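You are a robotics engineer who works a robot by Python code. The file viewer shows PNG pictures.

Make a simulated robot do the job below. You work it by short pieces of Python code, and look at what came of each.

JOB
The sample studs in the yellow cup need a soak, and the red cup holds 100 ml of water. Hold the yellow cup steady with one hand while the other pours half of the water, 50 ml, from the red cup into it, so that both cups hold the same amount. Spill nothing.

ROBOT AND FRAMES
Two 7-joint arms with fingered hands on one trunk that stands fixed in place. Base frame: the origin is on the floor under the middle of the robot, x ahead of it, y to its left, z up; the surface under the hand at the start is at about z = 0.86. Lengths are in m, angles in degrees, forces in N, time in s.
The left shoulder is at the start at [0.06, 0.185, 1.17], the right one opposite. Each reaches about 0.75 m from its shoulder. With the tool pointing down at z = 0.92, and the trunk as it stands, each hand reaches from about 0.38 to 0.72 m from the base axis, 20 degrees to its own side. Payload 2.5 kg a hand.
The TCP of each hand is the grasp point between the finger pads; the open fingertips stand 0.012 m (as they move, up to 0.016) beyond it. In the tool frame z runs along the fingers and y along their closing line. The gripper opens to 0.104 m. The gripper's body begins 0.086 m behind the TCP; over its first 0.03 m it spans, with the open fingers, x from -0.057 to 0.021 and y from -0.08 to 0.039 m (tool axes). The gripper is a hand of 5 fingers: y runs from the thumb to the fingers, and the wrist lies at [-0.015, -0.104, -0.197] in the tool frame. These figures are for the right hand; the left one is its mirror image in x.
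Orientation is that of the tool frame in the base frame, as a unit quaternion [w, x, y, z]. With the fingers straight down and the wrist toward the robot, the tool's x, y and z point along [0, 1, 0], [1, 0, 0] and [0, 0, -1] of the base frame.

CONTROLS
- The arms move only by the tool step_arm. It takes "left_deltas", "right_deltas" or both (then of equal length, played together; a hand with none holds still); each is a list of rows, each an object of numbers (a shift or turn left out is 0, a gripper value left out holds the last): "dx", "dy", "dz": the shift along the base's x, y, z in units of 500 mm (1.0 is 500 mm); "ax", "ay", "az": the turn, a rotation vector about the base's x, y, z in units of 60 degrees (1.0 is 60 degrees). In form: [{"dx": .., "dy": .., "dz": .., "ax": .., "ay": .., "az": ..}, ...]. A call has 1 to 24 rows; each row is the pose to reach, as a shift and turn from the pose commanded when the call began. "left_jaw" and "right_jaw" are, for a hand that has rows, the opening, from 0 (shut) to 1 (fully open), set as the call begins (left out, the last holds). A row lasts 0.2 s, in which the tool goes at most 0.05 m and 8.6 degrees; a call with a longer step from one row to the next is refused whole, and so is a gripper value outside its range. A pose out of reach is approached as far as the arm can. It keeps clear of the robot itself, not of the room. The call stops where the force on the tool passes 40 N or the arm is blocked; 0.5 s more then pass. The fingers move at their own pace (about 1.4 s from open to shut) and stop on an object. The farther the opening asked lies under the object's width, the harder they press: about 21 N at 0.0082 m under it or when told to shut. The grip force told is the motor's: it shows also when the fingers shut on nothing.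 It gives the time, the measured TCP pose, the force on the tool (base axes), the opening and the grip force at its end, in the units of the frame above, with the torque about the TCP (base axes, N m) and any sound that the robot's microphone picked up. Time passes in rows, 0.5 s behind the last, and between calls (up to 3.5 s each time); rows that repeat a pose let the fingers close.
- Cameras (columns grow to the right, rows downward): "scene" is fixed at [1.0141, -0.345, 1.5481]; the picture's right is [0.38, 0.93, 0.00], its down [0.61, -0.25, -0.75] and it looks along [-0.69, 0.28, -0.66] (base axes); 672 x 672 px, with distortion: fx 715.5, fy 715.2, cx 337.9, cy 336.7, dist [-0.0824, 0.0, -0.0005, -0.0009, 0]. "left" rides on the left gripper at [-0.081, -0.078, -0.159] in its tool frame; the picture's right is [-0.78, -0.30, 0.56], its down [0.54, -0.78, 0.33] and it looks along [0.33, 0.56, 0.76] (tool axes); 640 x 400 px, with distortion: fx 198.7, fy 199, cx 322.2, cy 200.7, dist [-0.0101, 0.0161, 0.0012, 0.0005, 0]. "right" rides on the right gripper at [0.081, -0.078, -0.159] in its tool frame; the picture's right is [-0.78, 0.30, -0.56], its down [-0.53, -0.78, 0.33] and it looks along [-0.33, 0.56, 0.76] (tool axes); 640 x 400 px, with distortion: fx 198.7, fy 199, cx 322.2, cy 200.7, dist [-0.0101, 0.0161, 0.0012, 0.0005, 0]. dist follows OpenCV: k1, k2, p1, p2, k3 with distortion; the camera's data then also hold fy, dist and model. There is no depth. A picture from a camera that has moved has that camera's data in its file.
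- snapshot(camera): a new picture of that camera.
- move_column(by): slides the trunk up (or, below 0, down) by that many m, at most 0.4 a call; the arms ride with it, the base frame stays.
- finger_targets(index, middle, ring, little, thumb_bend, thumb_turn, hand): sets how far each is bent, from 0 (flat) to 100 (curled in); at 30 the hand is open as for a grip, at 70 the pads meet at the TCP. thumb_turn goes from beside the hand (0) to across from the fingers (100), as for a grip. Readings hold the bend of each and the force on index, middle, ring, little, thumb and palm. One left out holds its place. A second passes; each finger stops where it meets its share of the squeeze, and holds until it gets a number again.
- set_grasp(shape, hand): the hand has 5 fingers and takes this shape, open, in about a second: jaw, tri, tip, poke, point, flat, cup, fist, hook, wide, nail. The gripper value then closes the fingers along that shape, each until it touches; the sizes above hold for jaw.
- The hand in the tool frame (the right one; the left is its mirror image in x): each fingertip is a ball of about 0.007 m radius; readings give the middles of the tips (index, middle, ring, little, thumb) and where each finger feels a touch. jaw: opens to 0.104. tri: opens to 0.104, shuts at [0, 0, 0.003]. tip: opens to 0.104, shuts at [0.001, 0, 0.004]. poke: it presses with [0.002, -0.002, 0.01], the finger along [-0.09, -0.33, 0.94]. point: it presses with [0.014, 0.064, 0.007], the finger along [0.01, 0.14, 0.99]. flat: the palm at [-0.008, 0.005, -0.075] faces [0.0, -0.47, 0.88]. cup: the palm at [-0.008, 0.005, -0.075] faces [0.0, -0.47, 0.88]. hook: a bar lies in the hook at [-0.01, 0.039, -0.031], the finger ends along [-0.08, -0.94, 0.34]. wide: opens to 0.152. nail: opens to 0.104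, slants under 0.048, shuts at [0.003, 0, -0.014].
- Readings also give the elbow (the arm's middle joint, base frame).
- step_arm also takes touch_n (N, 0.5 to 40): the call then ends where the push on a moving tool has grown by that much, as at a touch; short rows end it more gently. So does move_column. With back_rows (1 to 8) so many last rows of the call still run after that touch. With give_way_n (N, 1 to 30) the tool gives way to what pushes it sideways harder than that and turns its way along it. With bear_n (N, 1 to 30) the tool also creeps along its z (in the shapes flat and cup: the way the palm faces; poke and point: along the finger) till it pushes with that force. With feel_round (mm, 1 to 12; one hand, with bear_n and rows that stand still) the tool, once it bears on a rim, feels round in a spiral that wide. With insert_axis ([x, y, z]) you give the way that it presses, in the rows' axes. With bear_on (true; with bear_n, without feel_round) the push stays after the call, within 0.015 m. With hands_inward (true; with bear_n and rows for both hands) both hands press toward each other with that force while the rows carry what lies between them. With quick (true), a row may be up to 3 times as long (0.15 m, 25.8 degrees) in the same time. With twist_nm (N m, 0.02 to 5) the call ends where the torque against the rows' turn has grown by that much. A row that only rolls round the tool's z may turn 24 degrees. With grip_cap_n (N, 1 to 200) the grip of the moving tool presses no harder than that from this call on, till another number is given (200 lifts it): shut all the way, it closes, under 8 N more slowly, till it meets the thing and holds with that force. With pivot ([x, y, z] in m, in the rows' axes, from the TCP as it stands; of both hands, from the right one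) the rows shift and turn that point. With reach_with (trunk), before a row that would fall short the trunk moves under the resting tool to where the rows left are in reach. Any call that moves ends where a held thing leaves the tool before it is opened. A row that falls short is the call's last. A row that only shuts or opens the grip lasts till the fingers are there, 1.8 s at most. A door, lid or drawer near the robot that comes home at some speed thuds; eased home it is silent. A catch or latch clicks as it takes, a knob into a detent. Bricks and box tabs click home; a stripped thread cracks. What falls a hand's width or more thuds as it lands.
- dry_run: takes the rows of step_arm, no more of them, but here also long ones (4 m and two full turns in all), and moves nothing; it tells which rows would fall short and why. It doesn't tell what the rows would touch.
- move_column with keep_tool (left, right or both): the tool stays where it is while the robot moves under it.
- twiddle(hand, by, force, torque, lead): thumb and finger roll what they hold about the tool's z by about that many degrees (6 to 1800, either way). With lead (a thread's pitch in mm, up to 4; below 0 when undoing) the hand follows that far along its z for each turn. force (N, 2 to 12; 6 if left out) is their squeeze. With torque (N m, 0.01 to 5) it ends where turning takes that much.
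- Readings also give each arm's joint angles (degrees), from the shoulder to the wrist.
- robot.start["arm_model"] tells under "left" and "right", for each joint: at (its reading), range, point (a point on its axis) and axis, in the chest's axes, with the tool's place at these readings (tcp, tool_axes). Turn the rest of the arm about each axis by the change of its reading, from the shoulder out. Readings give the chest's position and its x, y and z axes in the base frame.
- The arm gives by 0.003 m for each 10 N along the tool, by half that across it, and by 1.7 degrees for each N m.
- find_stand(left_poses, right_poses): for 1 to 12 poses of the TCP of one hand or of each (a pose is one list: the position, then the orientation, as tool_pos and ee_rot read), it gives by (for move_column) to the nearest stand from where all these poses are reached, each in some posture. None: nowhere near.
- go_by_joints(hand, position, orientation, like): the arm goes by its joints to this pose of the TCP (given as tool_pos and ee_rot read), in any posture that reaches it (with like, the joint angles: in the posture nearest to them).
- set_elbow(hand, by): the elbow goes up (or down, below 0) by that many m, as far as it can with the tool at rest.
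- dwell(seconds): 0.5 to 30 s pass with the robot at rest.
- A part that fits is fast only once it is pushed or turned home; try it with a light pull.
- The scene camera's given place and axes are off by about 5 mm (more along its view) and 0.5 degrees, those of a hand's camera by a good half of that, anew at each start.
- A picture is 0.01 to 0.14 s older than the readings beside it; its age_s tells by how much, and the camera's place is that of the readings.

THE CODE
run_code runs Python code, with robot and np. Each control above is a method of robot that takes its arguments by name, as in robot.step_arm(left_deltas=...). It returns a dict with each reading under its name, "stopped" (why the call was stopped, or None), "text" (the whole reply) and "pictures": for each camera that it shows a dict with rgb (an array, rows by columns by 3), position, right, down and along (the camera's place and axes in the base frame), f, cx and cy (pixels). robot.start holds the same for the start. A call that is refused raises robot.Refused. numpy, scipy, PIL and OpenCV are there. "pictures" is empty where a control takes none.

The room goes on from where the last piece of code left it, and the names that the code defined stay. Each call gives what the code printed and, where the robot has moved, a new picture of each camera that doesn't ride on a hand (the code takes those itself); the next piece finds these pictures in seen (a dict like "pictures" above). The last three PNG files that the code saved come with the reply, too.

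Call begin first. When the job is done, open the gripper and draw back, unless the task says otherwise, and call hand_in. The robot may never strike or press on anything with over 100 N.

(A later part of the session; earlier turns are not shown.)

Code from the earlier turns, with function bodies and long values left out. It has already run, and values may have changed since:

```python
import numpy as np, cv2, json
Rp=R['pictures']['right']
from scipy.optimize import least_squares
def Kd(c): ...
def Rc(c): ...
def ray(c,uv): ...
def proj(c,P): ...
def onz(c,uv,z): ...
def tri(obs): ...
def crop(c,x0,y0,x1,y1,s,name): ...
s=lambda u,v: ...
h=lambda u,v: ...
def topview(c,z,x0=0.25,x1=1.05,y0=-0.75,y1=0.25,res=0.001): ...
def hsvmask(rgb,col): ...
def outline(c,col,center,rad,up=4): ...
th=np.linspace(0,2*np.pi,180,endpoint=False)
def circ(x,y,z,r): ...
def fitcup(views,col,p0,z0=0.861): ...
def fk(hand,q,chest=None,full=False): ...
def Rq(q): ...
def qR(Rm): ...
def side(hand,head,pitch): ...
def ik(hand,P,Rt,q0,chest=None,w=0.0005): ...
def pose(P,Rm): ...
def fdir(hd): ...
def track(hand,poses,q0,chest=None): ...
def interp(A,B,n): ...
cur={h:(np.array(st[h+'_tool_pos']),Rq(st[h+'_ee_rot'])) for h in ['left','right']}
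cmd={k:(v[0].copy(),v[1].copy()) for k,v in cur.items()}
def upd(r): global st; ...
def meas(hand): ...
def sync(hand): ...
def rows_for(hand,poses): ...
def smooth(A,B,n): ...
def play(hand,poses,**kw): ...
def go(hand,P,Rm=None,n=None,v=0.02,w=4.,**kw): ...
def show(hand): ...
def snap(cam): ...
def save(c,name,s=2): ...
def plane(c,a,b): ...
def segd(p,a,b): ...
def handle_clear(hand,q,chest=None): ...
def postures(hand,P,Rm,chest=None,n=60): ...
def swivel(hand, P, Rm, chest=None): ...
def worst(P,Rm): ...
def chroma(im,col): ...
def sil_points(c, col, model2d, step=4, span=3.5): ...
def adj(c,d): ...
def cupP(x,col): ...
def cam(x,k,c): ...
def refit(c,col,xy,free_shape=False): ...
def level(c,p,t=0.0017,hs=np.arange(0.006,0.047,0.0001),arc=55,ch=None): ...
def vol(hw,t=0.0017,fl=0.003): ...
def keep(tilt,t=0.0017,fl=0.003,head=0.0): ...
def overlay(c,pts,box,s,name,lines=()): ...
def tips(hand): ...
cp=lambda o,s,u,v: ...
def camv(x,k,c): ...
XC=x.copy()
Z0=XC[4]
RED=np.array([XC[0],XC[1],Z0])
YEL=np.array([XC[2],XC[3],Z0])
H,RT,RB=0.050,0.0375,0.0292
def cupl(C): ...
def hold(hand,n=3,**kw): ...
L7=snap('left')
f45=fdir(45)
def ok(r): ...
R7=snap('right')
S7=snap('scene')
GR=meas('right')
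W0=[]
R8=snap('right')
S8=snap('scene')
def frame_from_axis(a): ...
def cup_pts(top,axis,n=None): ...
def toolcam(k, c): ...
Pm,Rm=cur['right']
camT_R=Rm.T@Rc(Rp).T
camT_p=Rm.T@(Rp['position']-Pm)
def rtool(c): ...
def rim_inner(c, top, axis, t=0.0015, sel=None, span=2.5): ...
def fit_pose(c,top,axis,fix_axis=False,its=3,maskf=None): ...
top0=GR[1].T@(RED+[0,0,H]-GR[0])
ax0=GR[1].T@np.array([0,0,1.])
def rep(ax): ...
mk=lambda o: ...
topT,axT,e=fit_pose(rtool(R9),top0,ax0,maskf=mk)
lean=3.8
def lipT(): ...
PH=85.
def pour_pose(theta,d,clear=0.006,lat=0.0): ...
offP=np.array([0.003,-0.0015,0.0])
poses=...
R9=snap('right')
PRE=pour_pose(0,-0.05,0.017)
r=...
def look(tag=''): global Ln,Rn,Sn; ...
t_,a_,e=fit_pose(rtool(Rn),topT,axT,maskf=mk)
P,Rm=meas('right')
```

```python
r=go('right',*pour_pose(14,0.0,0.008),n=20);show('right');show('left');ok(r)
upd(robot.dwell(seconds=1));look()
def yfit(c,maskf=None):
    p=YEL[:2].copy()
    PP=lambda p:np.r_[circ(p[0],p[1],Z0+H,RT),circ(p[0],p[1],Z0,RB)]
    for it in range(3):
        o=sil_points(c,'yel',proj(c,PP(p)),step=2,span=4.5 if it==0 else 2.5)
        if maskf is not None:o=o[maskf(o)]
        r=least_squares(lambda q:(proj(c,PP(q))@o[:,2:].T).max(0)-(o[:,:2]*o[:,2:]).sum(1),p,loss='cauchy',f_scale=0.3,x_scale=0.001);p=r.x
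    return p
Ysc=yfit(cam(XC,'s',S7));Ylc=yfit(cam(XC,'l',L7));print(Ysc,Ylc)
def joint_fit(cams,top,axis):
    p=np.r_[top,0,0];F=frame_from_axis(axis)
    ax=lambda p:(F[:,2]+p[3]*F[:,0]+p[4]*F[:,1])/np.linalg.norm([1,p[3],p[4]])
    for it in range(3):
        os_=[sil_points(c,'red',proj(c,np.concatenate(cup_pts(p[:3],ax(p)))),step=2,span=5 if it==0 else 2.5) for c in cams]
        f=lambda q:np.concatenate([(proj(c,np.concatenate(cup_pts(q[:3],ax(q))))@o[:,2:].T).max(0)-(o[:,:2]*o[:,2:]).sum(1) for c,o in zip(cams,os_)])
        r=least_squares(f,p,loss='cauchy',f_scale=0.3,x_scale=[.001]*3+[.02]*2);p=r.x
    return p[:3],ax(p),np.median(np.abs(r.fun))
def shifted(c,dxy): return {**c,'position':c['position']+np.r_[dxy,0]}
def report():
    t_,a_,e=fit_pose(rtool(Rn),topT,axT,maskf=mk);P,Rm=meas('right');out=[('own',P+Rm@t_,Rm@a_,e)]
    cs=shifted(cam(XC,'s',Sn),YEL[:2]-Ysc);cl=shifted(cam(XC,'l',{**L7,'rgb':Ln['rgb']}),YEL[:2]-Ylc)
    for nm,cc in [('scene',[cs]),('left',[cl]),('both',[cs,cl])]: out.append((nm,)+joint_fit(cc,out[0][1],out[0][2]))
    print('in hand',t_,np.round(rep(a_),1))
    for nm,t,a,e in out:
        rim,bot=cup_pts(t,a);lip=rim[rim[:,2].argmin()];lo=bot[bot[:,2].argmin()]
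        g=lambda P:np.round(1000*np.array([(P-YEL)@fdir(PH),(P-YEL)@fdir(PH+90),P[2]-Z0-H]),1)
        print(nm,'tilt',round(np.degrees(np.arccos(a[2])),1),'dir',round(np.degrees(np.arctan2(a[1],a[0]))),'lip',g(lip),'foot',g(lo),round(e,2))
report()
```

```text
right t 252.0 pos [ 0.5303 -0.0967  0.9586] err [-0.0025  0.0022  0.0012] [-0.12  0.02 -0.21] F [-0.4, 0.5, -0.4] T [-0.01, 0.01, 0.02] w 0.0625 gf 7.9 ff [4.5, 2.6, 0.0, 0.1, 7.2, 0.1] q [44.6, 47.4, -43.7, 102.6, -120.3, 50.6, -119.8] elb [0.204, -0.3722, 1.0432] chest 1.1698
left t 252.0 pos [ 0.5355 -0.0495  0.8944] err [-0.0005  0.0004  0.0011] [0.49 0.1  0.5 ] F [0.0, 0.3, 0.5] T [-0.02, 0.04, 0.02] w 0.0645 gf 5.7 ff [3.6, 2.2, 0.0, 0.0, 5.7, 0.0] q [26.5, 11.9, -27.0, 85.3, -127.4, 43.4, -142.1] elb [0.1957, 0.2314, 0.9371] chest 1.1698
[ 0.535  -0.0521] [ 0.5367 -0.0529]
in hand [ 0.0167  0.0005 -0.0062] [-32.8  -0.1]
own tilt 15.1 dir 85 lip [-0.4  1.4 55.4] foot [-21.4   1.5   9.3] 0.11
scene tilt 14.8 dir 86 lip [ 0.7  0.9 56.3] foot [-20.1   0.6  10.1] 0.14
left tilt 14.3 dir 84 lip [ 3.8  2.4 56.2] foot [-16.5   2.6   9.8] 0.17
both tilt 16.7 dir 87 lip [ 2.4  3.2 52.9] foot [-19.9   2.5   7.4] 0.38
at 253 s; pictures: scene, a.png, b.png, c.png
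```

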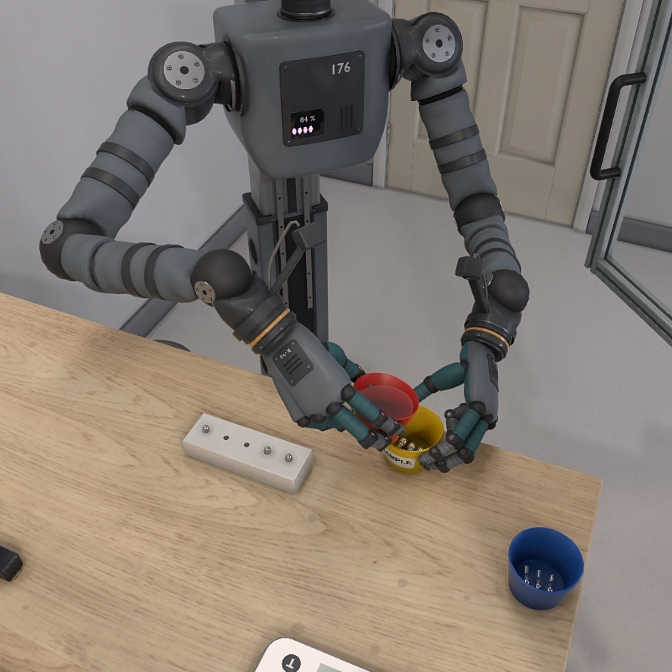

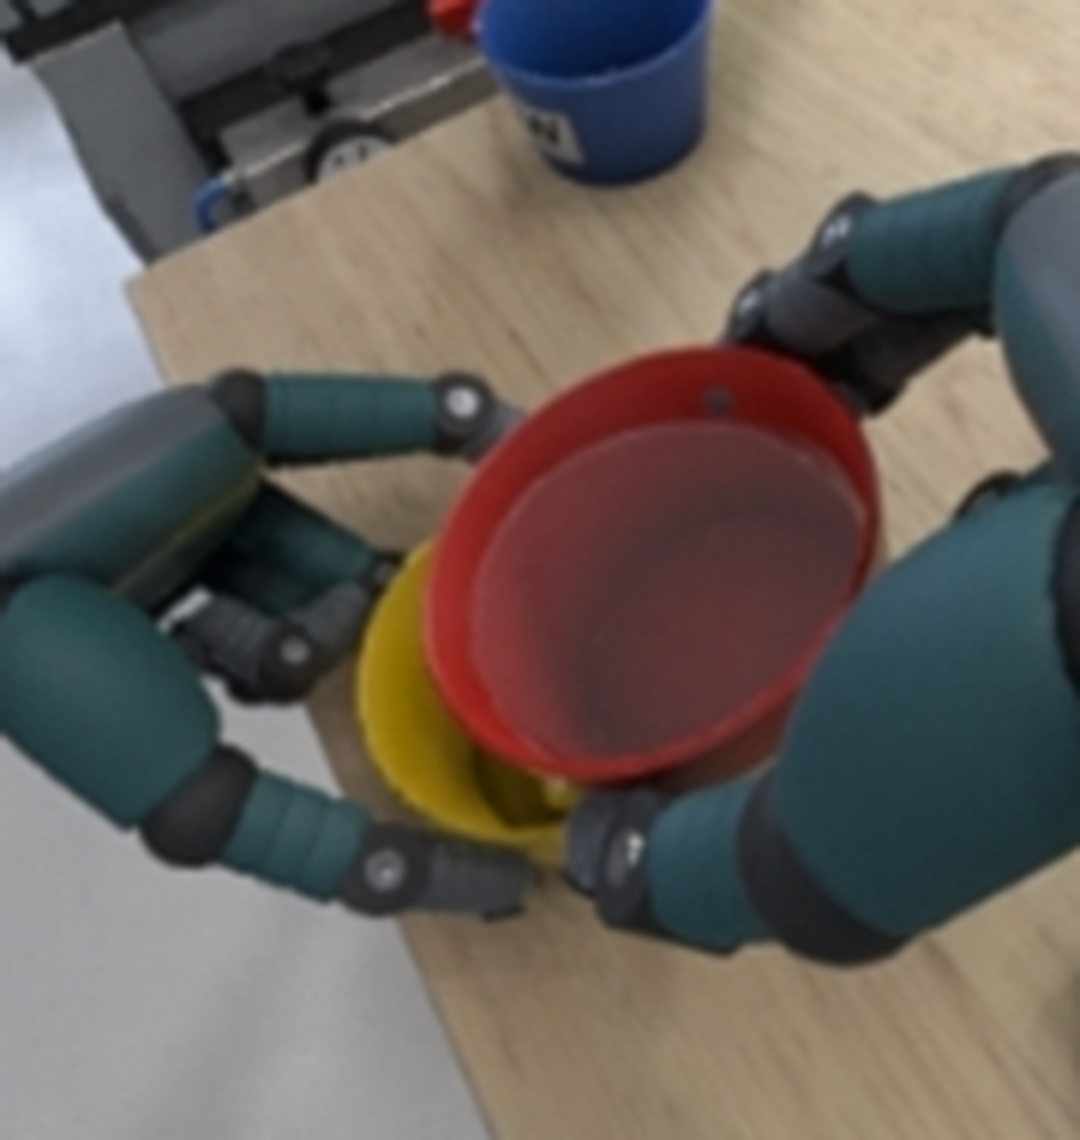

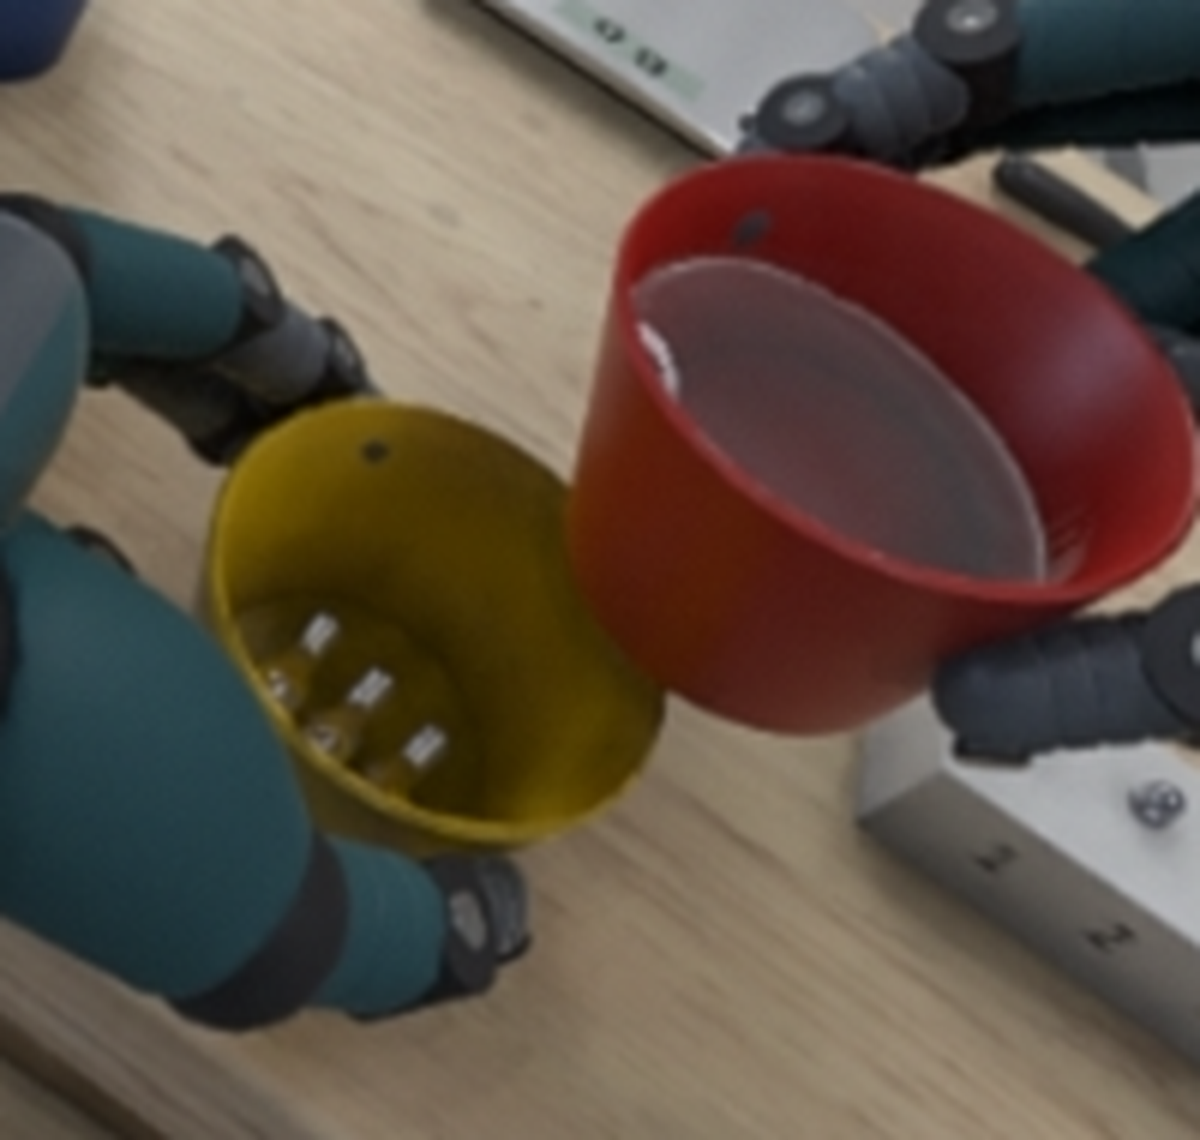

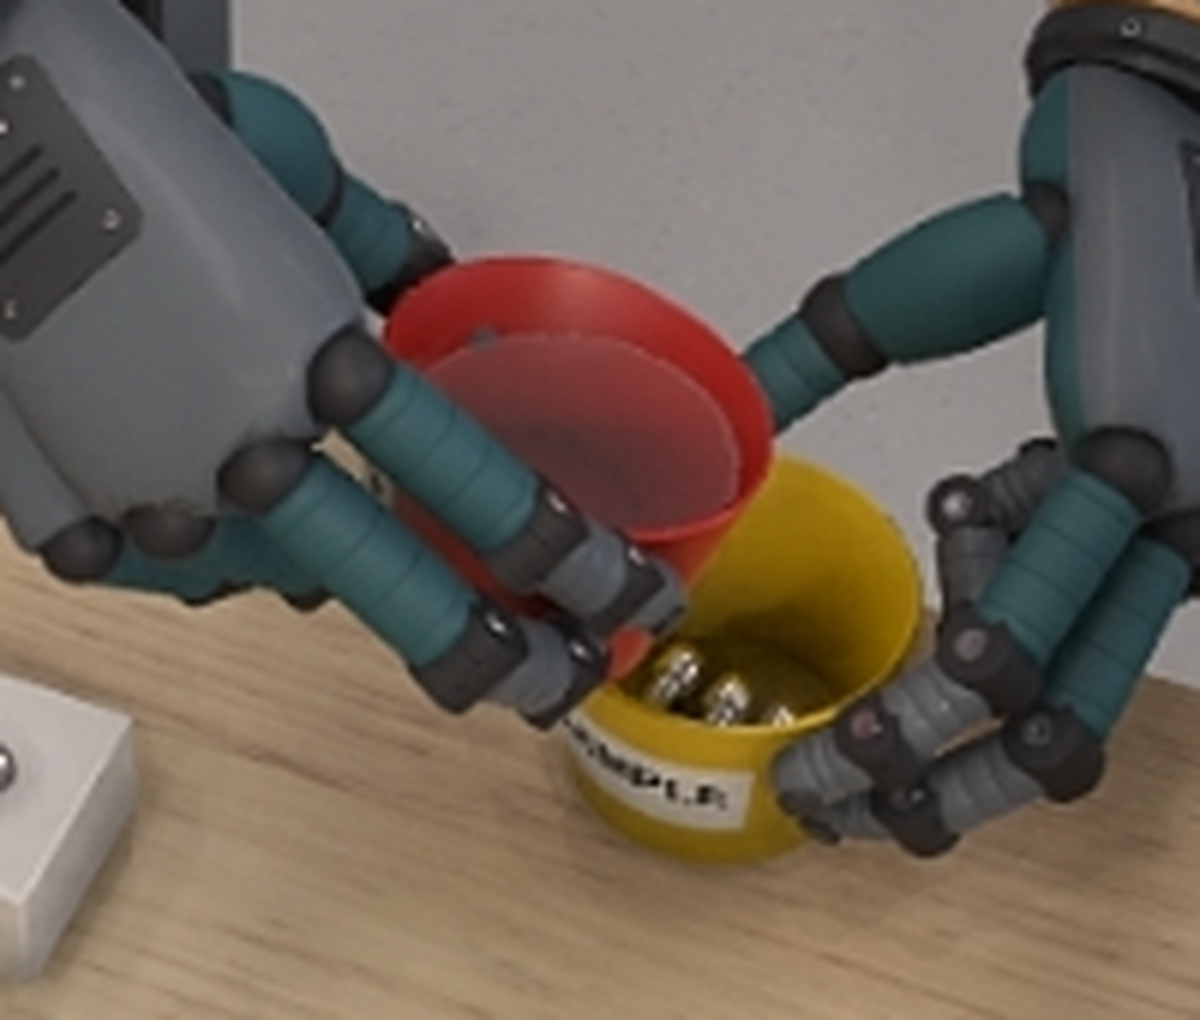

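```python
state=dict(th=14.,d=0.0,cl=0.008)
def tilt(th1,d1,cl1=0.003,n=20,lat=-0.001,lin=False):
    u=np.arange(1,n+1)/n; ts=(1-np.cos(np.pi*u))/2
    if lin: ts=0.5*ts+0.5*u
    ps=[pour_pose(state['th']+(th1-state['th'])*t,state['d']+(d1-state['d'])*t,state['cl']+(cl1-state['cl'])*t,lat) for t in ts]
    r=play('right',ps); state.update(th=th1,d=d1,cl=cl1); return r
r=tilt(29,0.001,n=18,lin=True)
Ln=snap('left');Sn=snap('scene');Rn=snap('right')
crop(Rn,200,140,380,330,6,'a.png');crop(Ln,260,130,460,320,6,'b.png');crop(Sn,290,330,490,500,6,'c.png')
show('right');show('left');ok(r);print(r['text'][-300:]);report()
```

```text
right t 257.1 pos [ 0.5293 -0.0964  0.9567] err [-0.0046  0.0018 -0.0007] [-0.11  0.   -0.17] F [0.8, -0.5, -0.6] T [-0.01, 0.01, -0.01] w 0.0621 gf 8.0 ff [4.7, 2.7, 0.0, 0.1, 7.0, 0.1] q [53.6, 43.1, -49.8, 104.0, -129.8, 66.1, -116.8] elb [0.2337, -0.3574, 1.0564] chest 1.1698
left t 257.1 pos [ 0.5355 -0.0494  0.8944] err [-0.0005  0.0005  0.0011] [0.49 0.1  0.5 ] F [0.2, -0.3, 0.0] T [0.02, -0.01, 0.03] w 0.0645 gf 6.2 ff [3.6, 2.2, 0.0, 0.1, 5.7, 0.0] q [26.5, 11.9, -26.9, 85.3, -127.4, 43.4, -142.0] elb [0.1964, 0.2319, 0.9379] chest 1.1698
, 66.1, -116.8]
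right_elbow: [0.2337, -0.3574, 1.0564]
right joints allow a turn about the tool's z of: [120.0, -30.0]
trunk travel left (down, up): [-0.724, 0.126]
chest position: [0.0049, -0.0007, 1.1698]
chest axes: [[1.0, 0.0, -0.0041], [0.0, 1.0, 0.0008], [0.0041, -0.0008, 1.0]]
stops so far: 1
in hand [ 0.0165  0.001  -0.0063] [-35.6   0.9]
own tilt 27.4 dir 83 lip [ 1.3 -0.3 43.2] foot [-29.    0.7   2.6] 0.13
scene tilt 25.8 dir 80 lip [ 2.1 -3.5 44.1] foot [-27.   -0.8   2.7] 0.14
left tilt 25.7 dir 83 lip [ 4.4  0.8 45.2] foot [-24.8   1.9   3.7] 0.15
both tilt 26.6 dir 84 lip [ 2.8  1.3 43.6] foot [-27.    1.6   2.6] 0.37
at 258 s; pictures: scene, a.png, b.png, c.png
```

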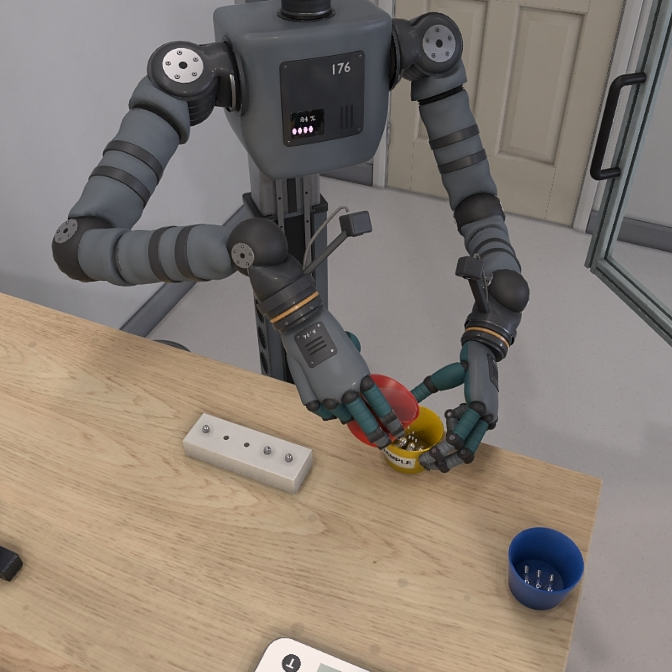

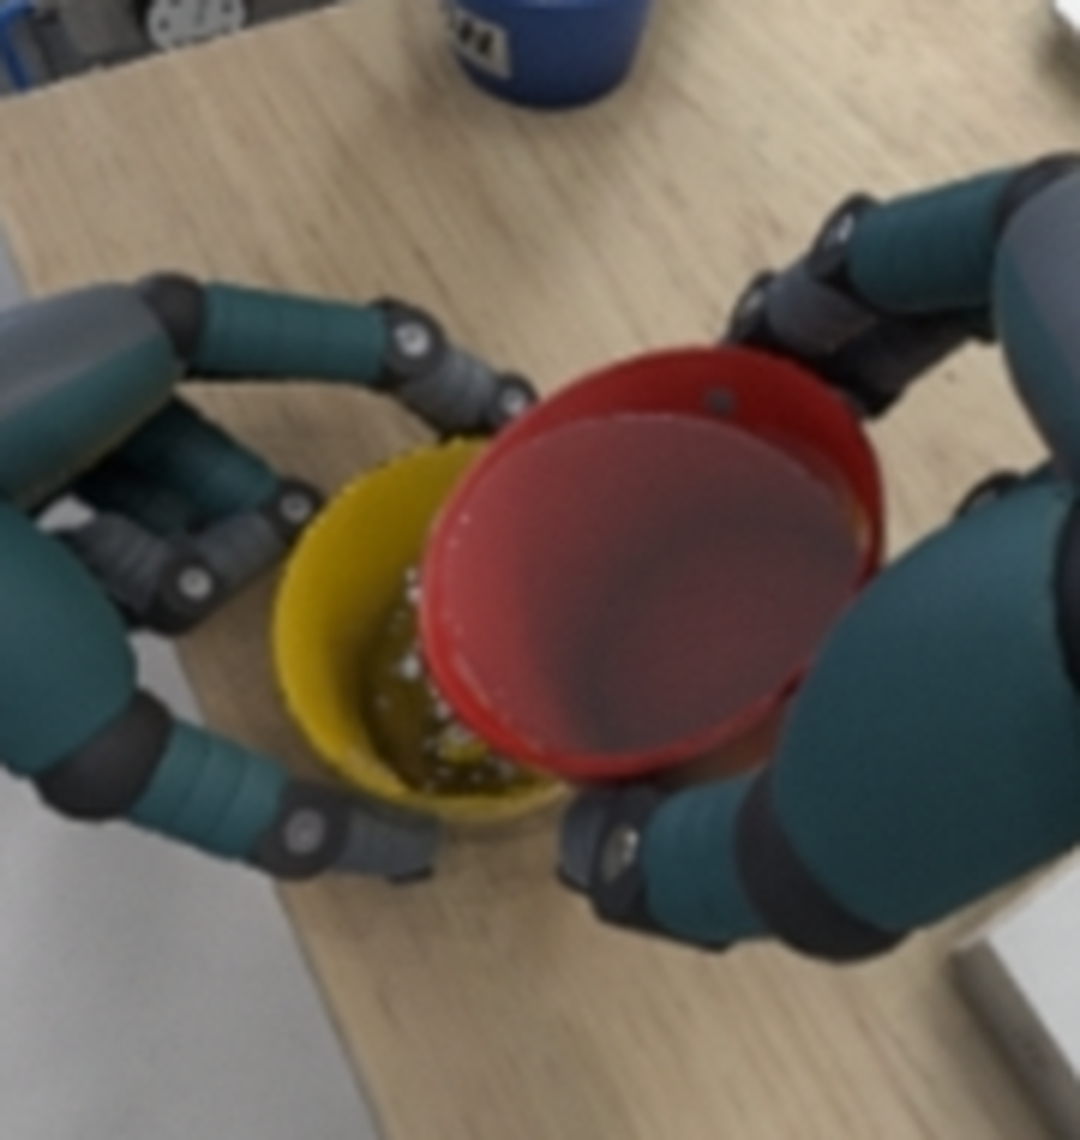

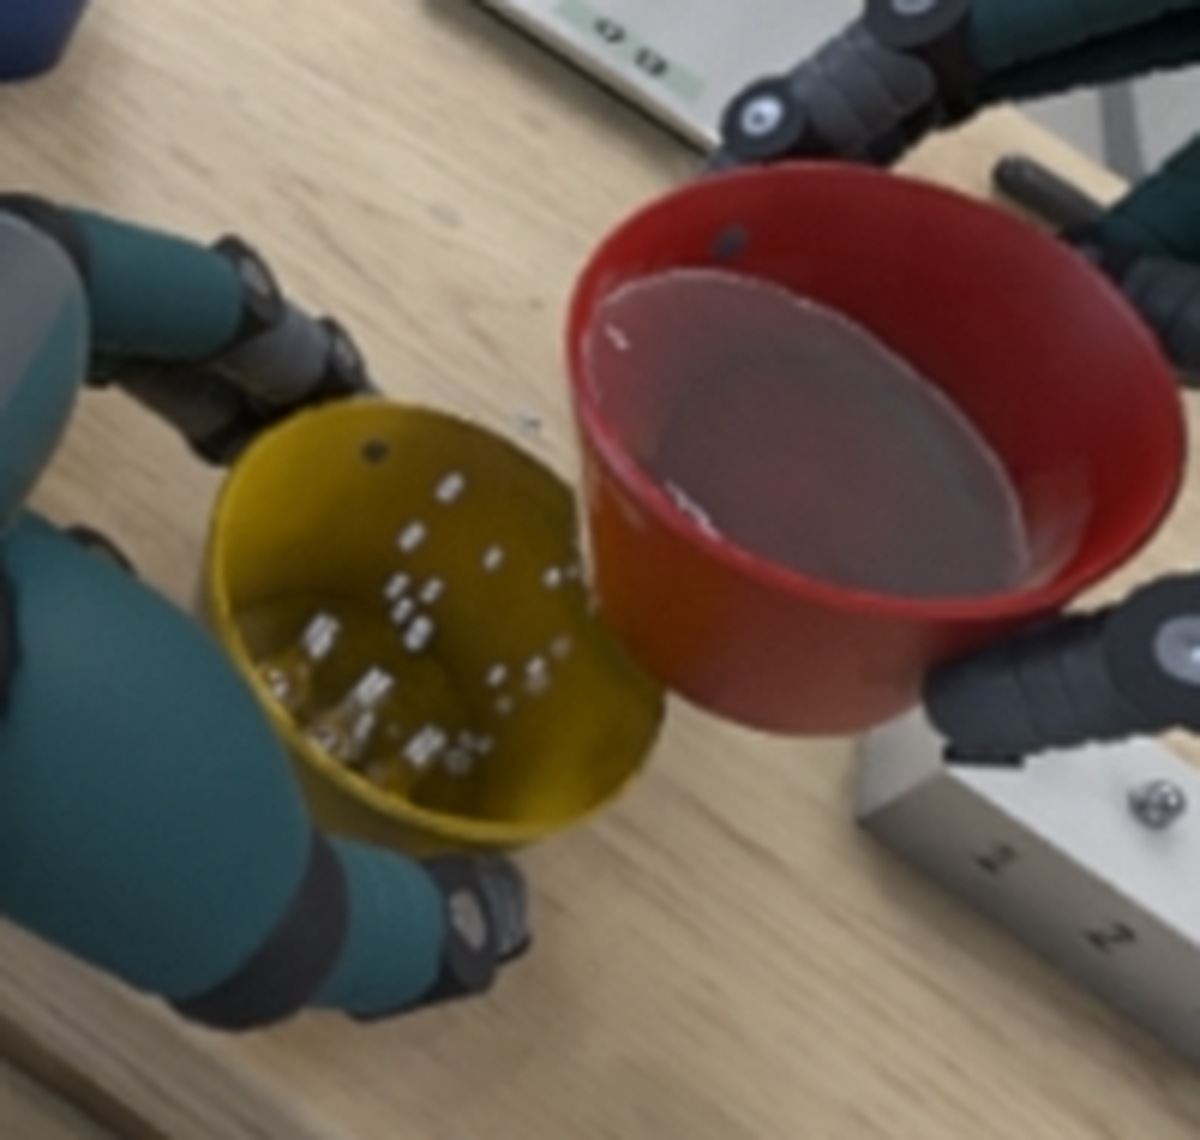

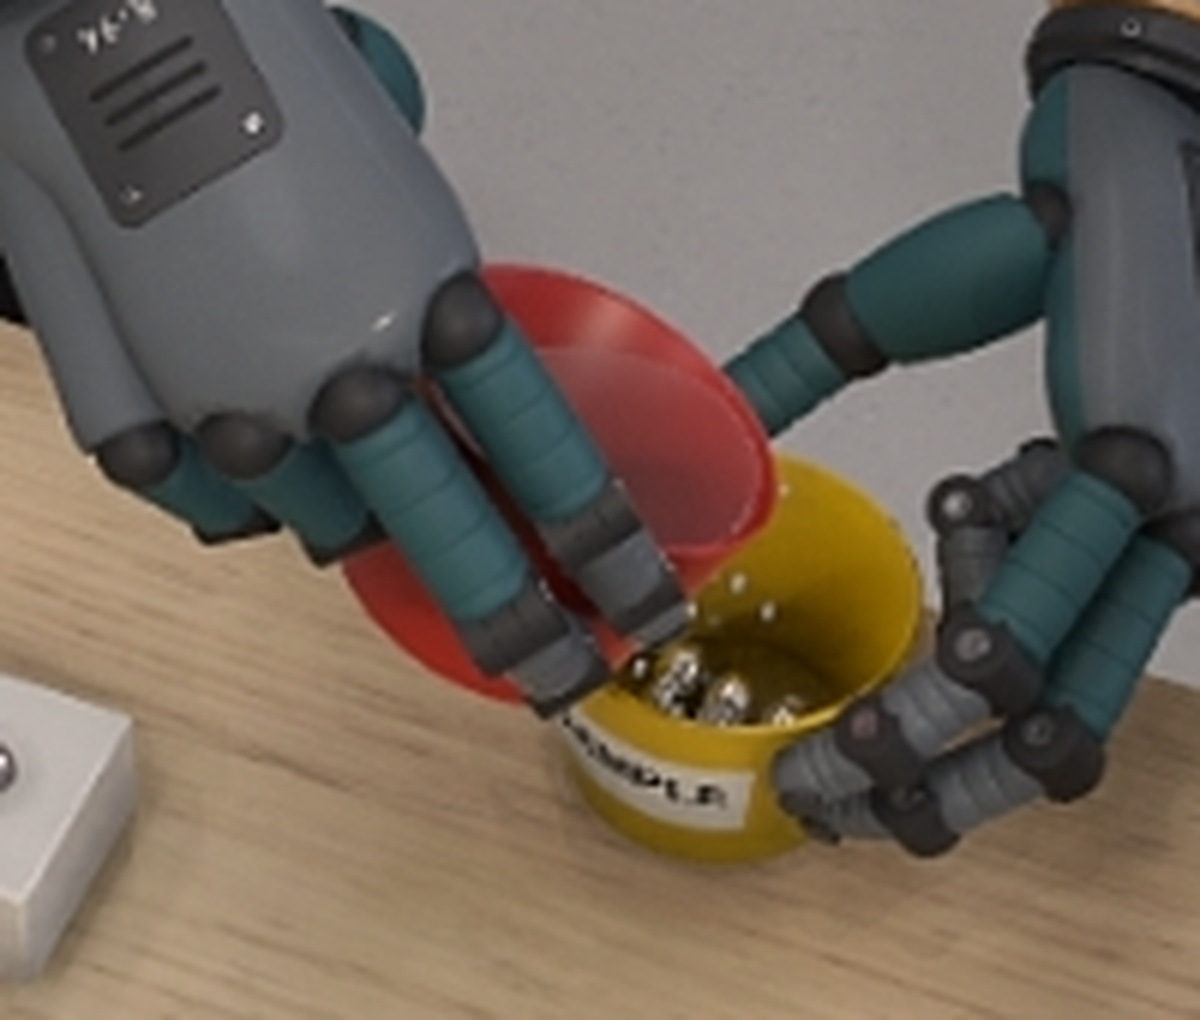

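```python
look();report()
r=upd(robot.dwell(seconds=10));print(r['time'],r['right_mean force'],r['left_mean force'],r['right_touch'])
look();report()
```

```text
in hand [ 0.0167  0.0005 -0.0065] [-34.3  -0.2]
own tilt 28.6 dir 85 lip [ 1.   1.1 42.8] foot [-30.3   1.1   2.9] 0.19
scene tilt 26.8 dir 82 lip [ 2.1 -1.1 43.7] foot [-27.8   0.3   2.8] 0.12
left tilt 27.6 dir 84 lip [ 4.5  2.1 43.9] foot [-26.    2.4   3.5] 0.11
both tilt 25.7 dir 86 lip [ 2.1  1.8 44.6] foot [-27.1   1.3   3.2] 0.26
274.4 [0.07, -0.05, -1.05] [-0.01, -0.06, 0.03] [[0.0089, 0.0344, 0.0023], [-0.007, 0.0327, 0.0051], None, None, [0.0024, -0.0349, 0.0029]]
in hand [ 0.0169  0.0007 -0.0064] [-34.5   0.2]
own tilt 28.4 dir 84 lip [ 1.4  1.1 42.9] foot [-29.7   1.4   2.9] 0.15
scene tilt 26.9 dir 82 lip [ 2.2 -1.3 43.8] foot [-27.8   0.1   2.9] 0.12
left tilt 27.4 dir 84 lip [ 4.7  2.1 44. ] foot [-25.7   2.6   3.5] 0.12
both tilt 25.8 dir 85 lip [ 2.2  0.4 44.5] foot [-27.    0.5   3. ] 0.26
at 275 s; pictures: scene, a.png, b.png, c.png
```

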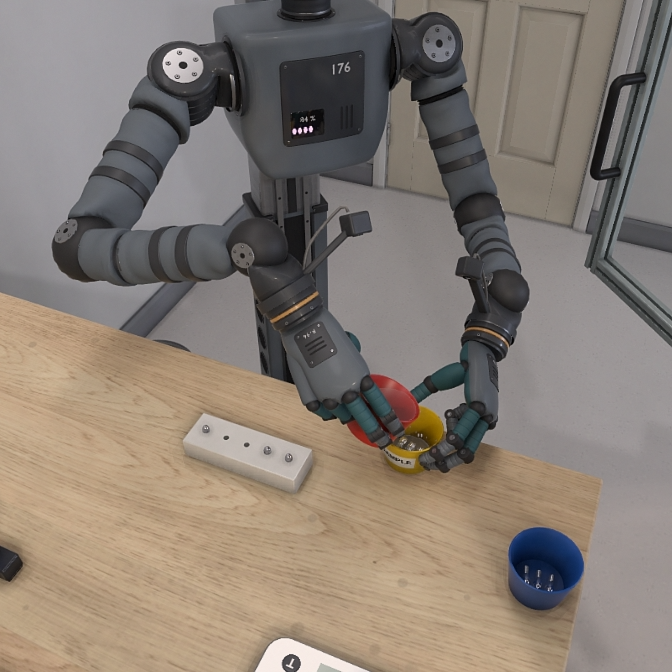

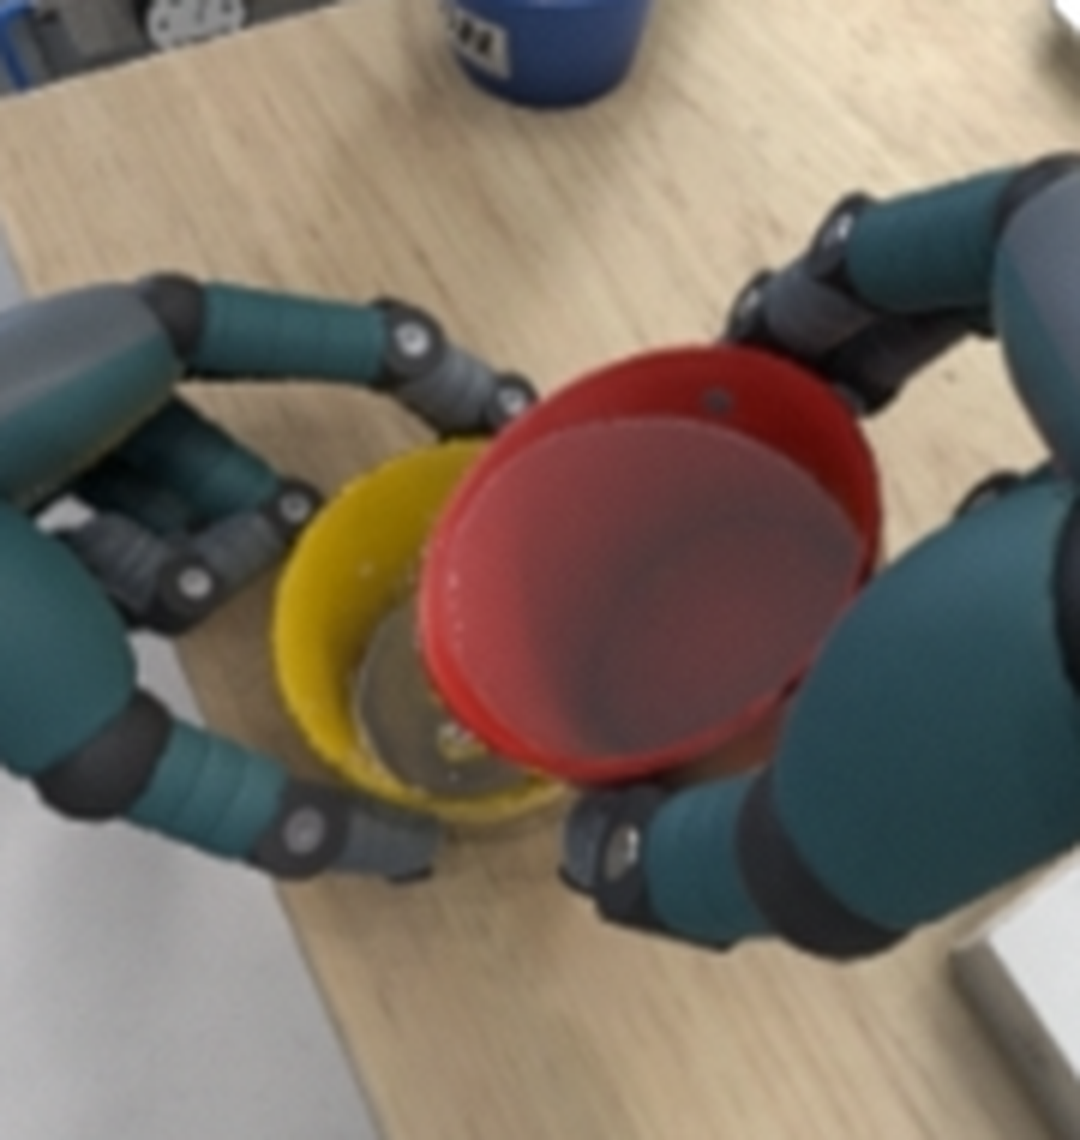

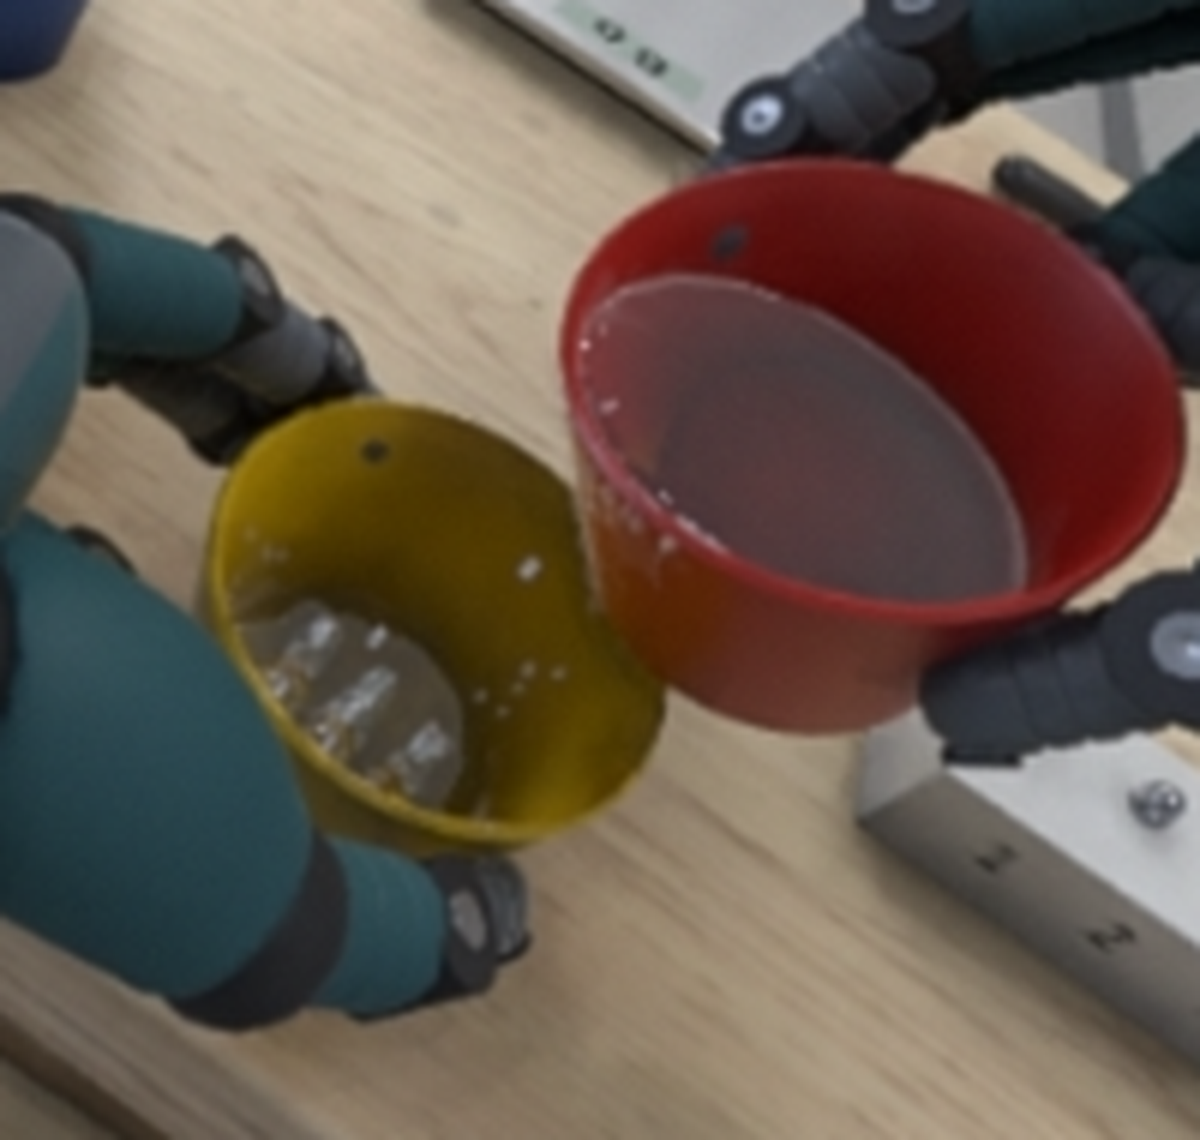

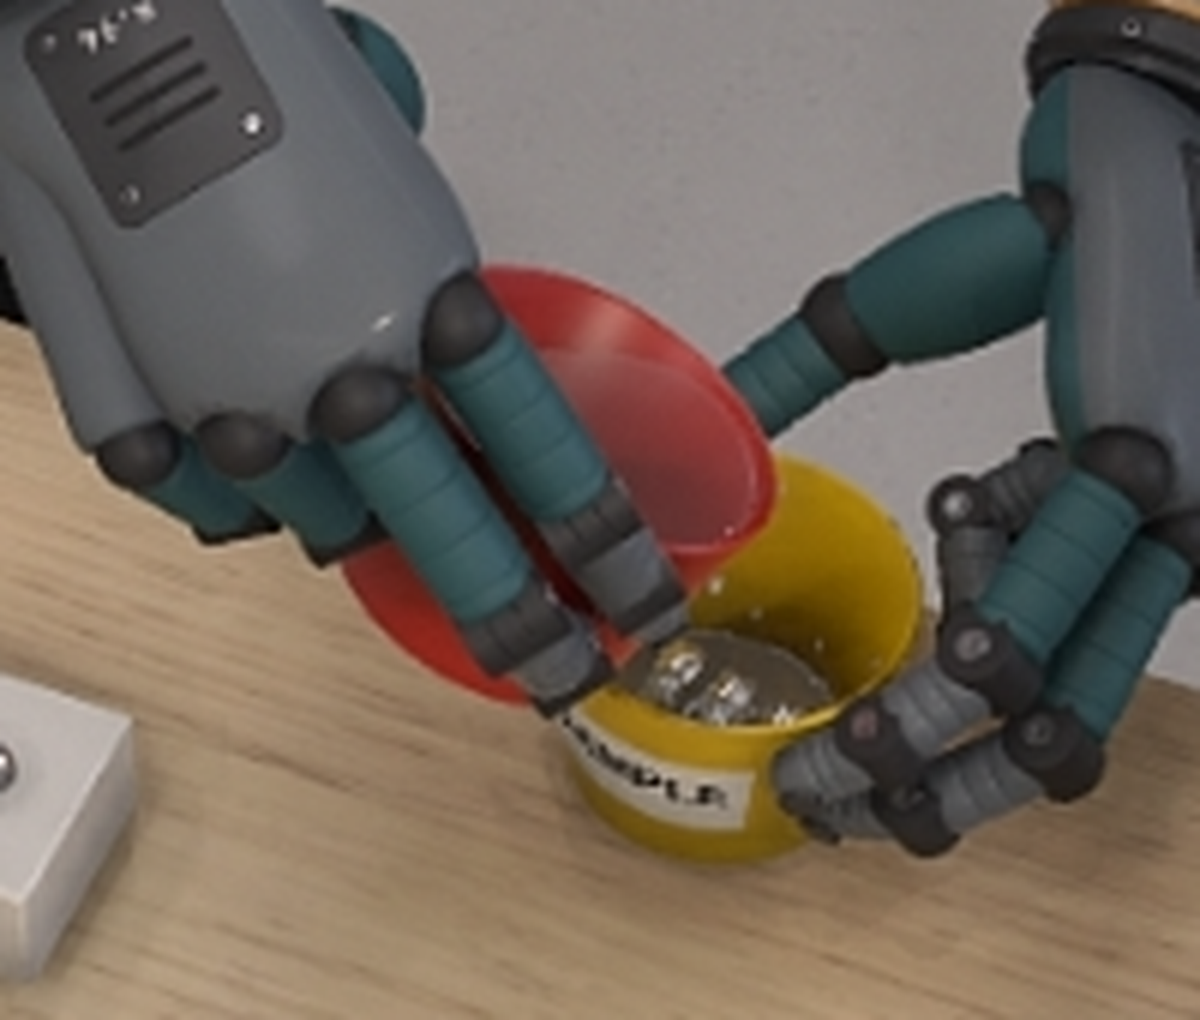

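```python
cl=shifted(cam(XC,'l',{**L7,'rgb':Ln['rgb']}),YEL[:2]-Ylc)
n=fdir(PH+90)
def inplane(c,uv,lat=0.002):
    v=ray(c,uv)[0];t=((YEL+lat*n-c['position'])@n)/(v@n);P=c['position']+v*t
    return np.round(1000*np.array([(P-YEL)@fdir(PH),P[2]-Z0-H]))
print([inplane(cl,cp((260,130),6,*u)).tolist() for u in [(527,425),(450,487),(412,537),(398,585),(403,610),(430,592),(417,632),(492,557),(552,577),(573,572),(497,675),(537,672),(560,647),(503,705),(462,748),(530,570),(378,637)]])
cs=shifted(cam(XC,'s',Sn),YEL[:2]-Ysc)
print([inplane(cs,cp((290,330),6,*u),0).tolist() for u in [(783,490),(738,582),(768,610),(690,608),(640,667),(715,585),(756,612)]])
for t,fl in [(0.0015,0.0015),(0.0015,0.002)]:
    print([(hw,round(vol(hw,t,fl),1)) for hw in [0.005,0.006,0.019,0.02,0.021,0.035]],[(a,round(keep(a,t,fl),1),round(keep(a,t,fl,0.002),1)) for a in [22,27.5,35,40,42,44,46]])
crop(Ln,280,180,400,290,9,'a.png')
```

```text
[[10.0, 42.0], [15.0, 28.0], [15.0, 17.0], [12.0, 5.0], [8.0, -2.0], [6.0, 3.0], [2.0, -8.0], [0.0, 13.0], [-13.0, 8.0], [-16.0, 10.0], [-19.0, -22.0], [-27.0, -21.0], [-27.0, -12.0], [-27.0, -33.0], [-27.0, -50.0], [-8.0, 10.0], [8.0, -10.0]]
[[9.0, 25.0], [1.0, 1.0], [9.0, -10.0], [-9.0, -4.0], [-18.0, -18.0], [-4.0, 1.0], [6.0, -10.0]]
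[(0.005, 8.8), (0.006, 11.3), (0.019, 47.6), (0.02, 50.6), (0.021, 53.6), (0.035, 99.7)] [(22, np.float64(102.9), np.float64(110.5)), (27.5, np.float64(89.2), np.float64(97.0)), (35, np.float64(69.6), np.float64(77.6)), (40, np.float64(55.8), np.float64(63.7)), (42, np.float64(50.6), np.float64(58.3)), (44, np.float64(45.6), np.float64(53.0)), (46, np.float64(41.0), np.float64(48.1))]
[(0.005, 7.5), (0.006, 10.1), (0.019, 46.3), (0.02, 49.3), (0.021, 52.4), (0.035, 98.4)] [(22, np.float64(101.7), np.float64(109.3)), (27.5, np.float64(88.0), np.float64(95.7)), (35, np.float64(68.4), np.float64(76.3)), (40, np.float64(54.7), np.float64(62.5)), (42, np.float64(49.5), np.float64(57.1)), (44, np.float64(44.6), np.float64(52.0)), (46, np.float64(40.1), np.float64(47.2))]
at 275 s; pictures: a.png
```

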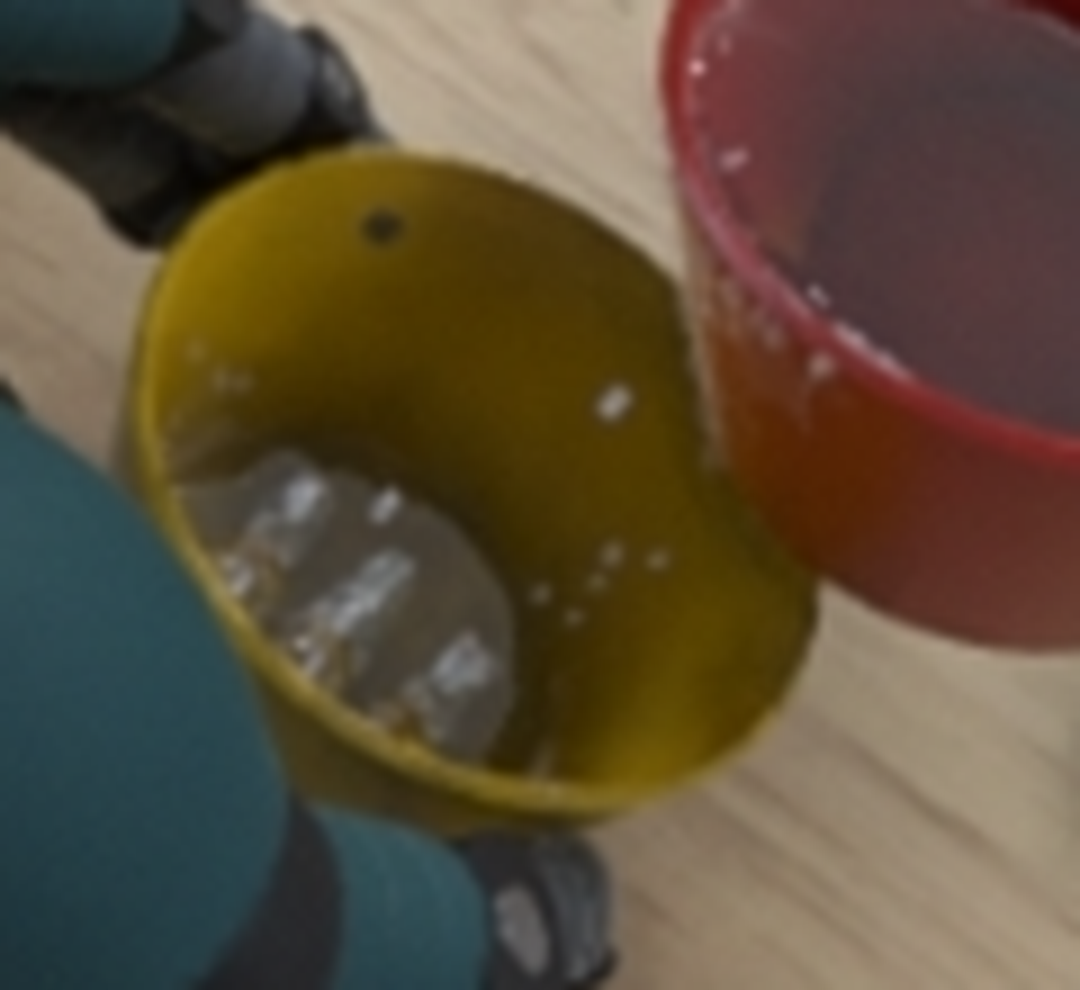

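```python
r=tilt(29.5,0.004,0.004,n=4)
r=tilt(37,0.010,0.004,n=20,lin=True)
Ln=snap('left');Sn=snap('scene');Rn=snap('right');Lflow=Ln;Rflow=Rn
show('right');show('left');ok(r);report()
crop(Ln,260,130,460,320,6,'a.png')
r=upd(robot.dwell(seconds=15));print(r['right_mean force'],r['left_mean force'])
Ln=snap('left');Sn=snap('scene');Rn=snap('right');report()
crop(Ln,260,130,460,320,6,'b.png');crop(Sn,290,330,490,500,6,'c.png')
```

```text
right t 282.7 pos [ 0.5306 -0.0871  0.9595] err [-0.0042  0.0009 -0.0004] [ 0.11 -0.03 -0.18] F [-0.6, 0.3, -1.2] T [0.03, 0.01, -0.02] w 0.062 gf 7.9 ff [4.4, 2.4, 0.0, 0.0, 6.8, 0.0] q [58.9, 38.3, -54.0, 103.1, -134.2, 74.9, -115.7] elb [0.2541, -0.3403, 1.0654] chest 1.1698
left t 282.7 pos [ 0.5355 -0.0492  0.8944] err [-0.0005  0.0007  0.0011] [0.49 0.1  0.5 ] F [-0.8, -0.1, -0.3] T [0.04, 0.01, -0.02] w 0.0645 gf 6.1 ff [3.6, 2.2, 0.0, 0.0, 5.7, 0.0] q [26.4, 11.9, -26.9, 85.3, -127.4, 43.4, -142.0] elb [0.1964, 0.2319, 0.9379] chest 1.1698
in hand [ 0.0163  0.0007 -0.0064] [-36.   0.]
own tilt 34.7 dir 85 lip [ 9.6  0.8 40.3] foot [-25.7   0.8   3.9] 0.14
scene tilt 33.9 dir 84 lip [ 9.5 -2.7 44.3] foot [-25.2  -2.3   7.4] 0.08
left tilt 34.3 dir 84 lip [13.3  2.3 40.6] foot [-21.8   2.5   4. ] 0.1
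both tilt 32.3 dir 85 lip [11.3  0.4 41.3] foot [-22.4   0.2   3.5] 0.25
[0.01, -0.03, -0.88] [-0.04, -0.14, -0.05]
in hand [ 0.0168  0.0007 -0.0066] [-35.1   0.2]
own tilt 35.6 dir 85 lip [ 9.5  0.9 40. ] foot [-26.3   1.    4.2] 0.16
scene tilt 34.6 dir 84 lip [ 9.7 -3.5 43.3] foot [-25.5  -2.9   6.8] 0.08
left tilt 34.3 dir 84 lip [13.4  2.2 40.7] foot [-21.6   2.5   4.1] 0.09
both tilt 33.6 dir 84 lip [11.5  1.2 39.7] foot [-23.1   1.5   2.6] 0.27
at 301 s; pictures: scene, a.png, b.png, c.png
```

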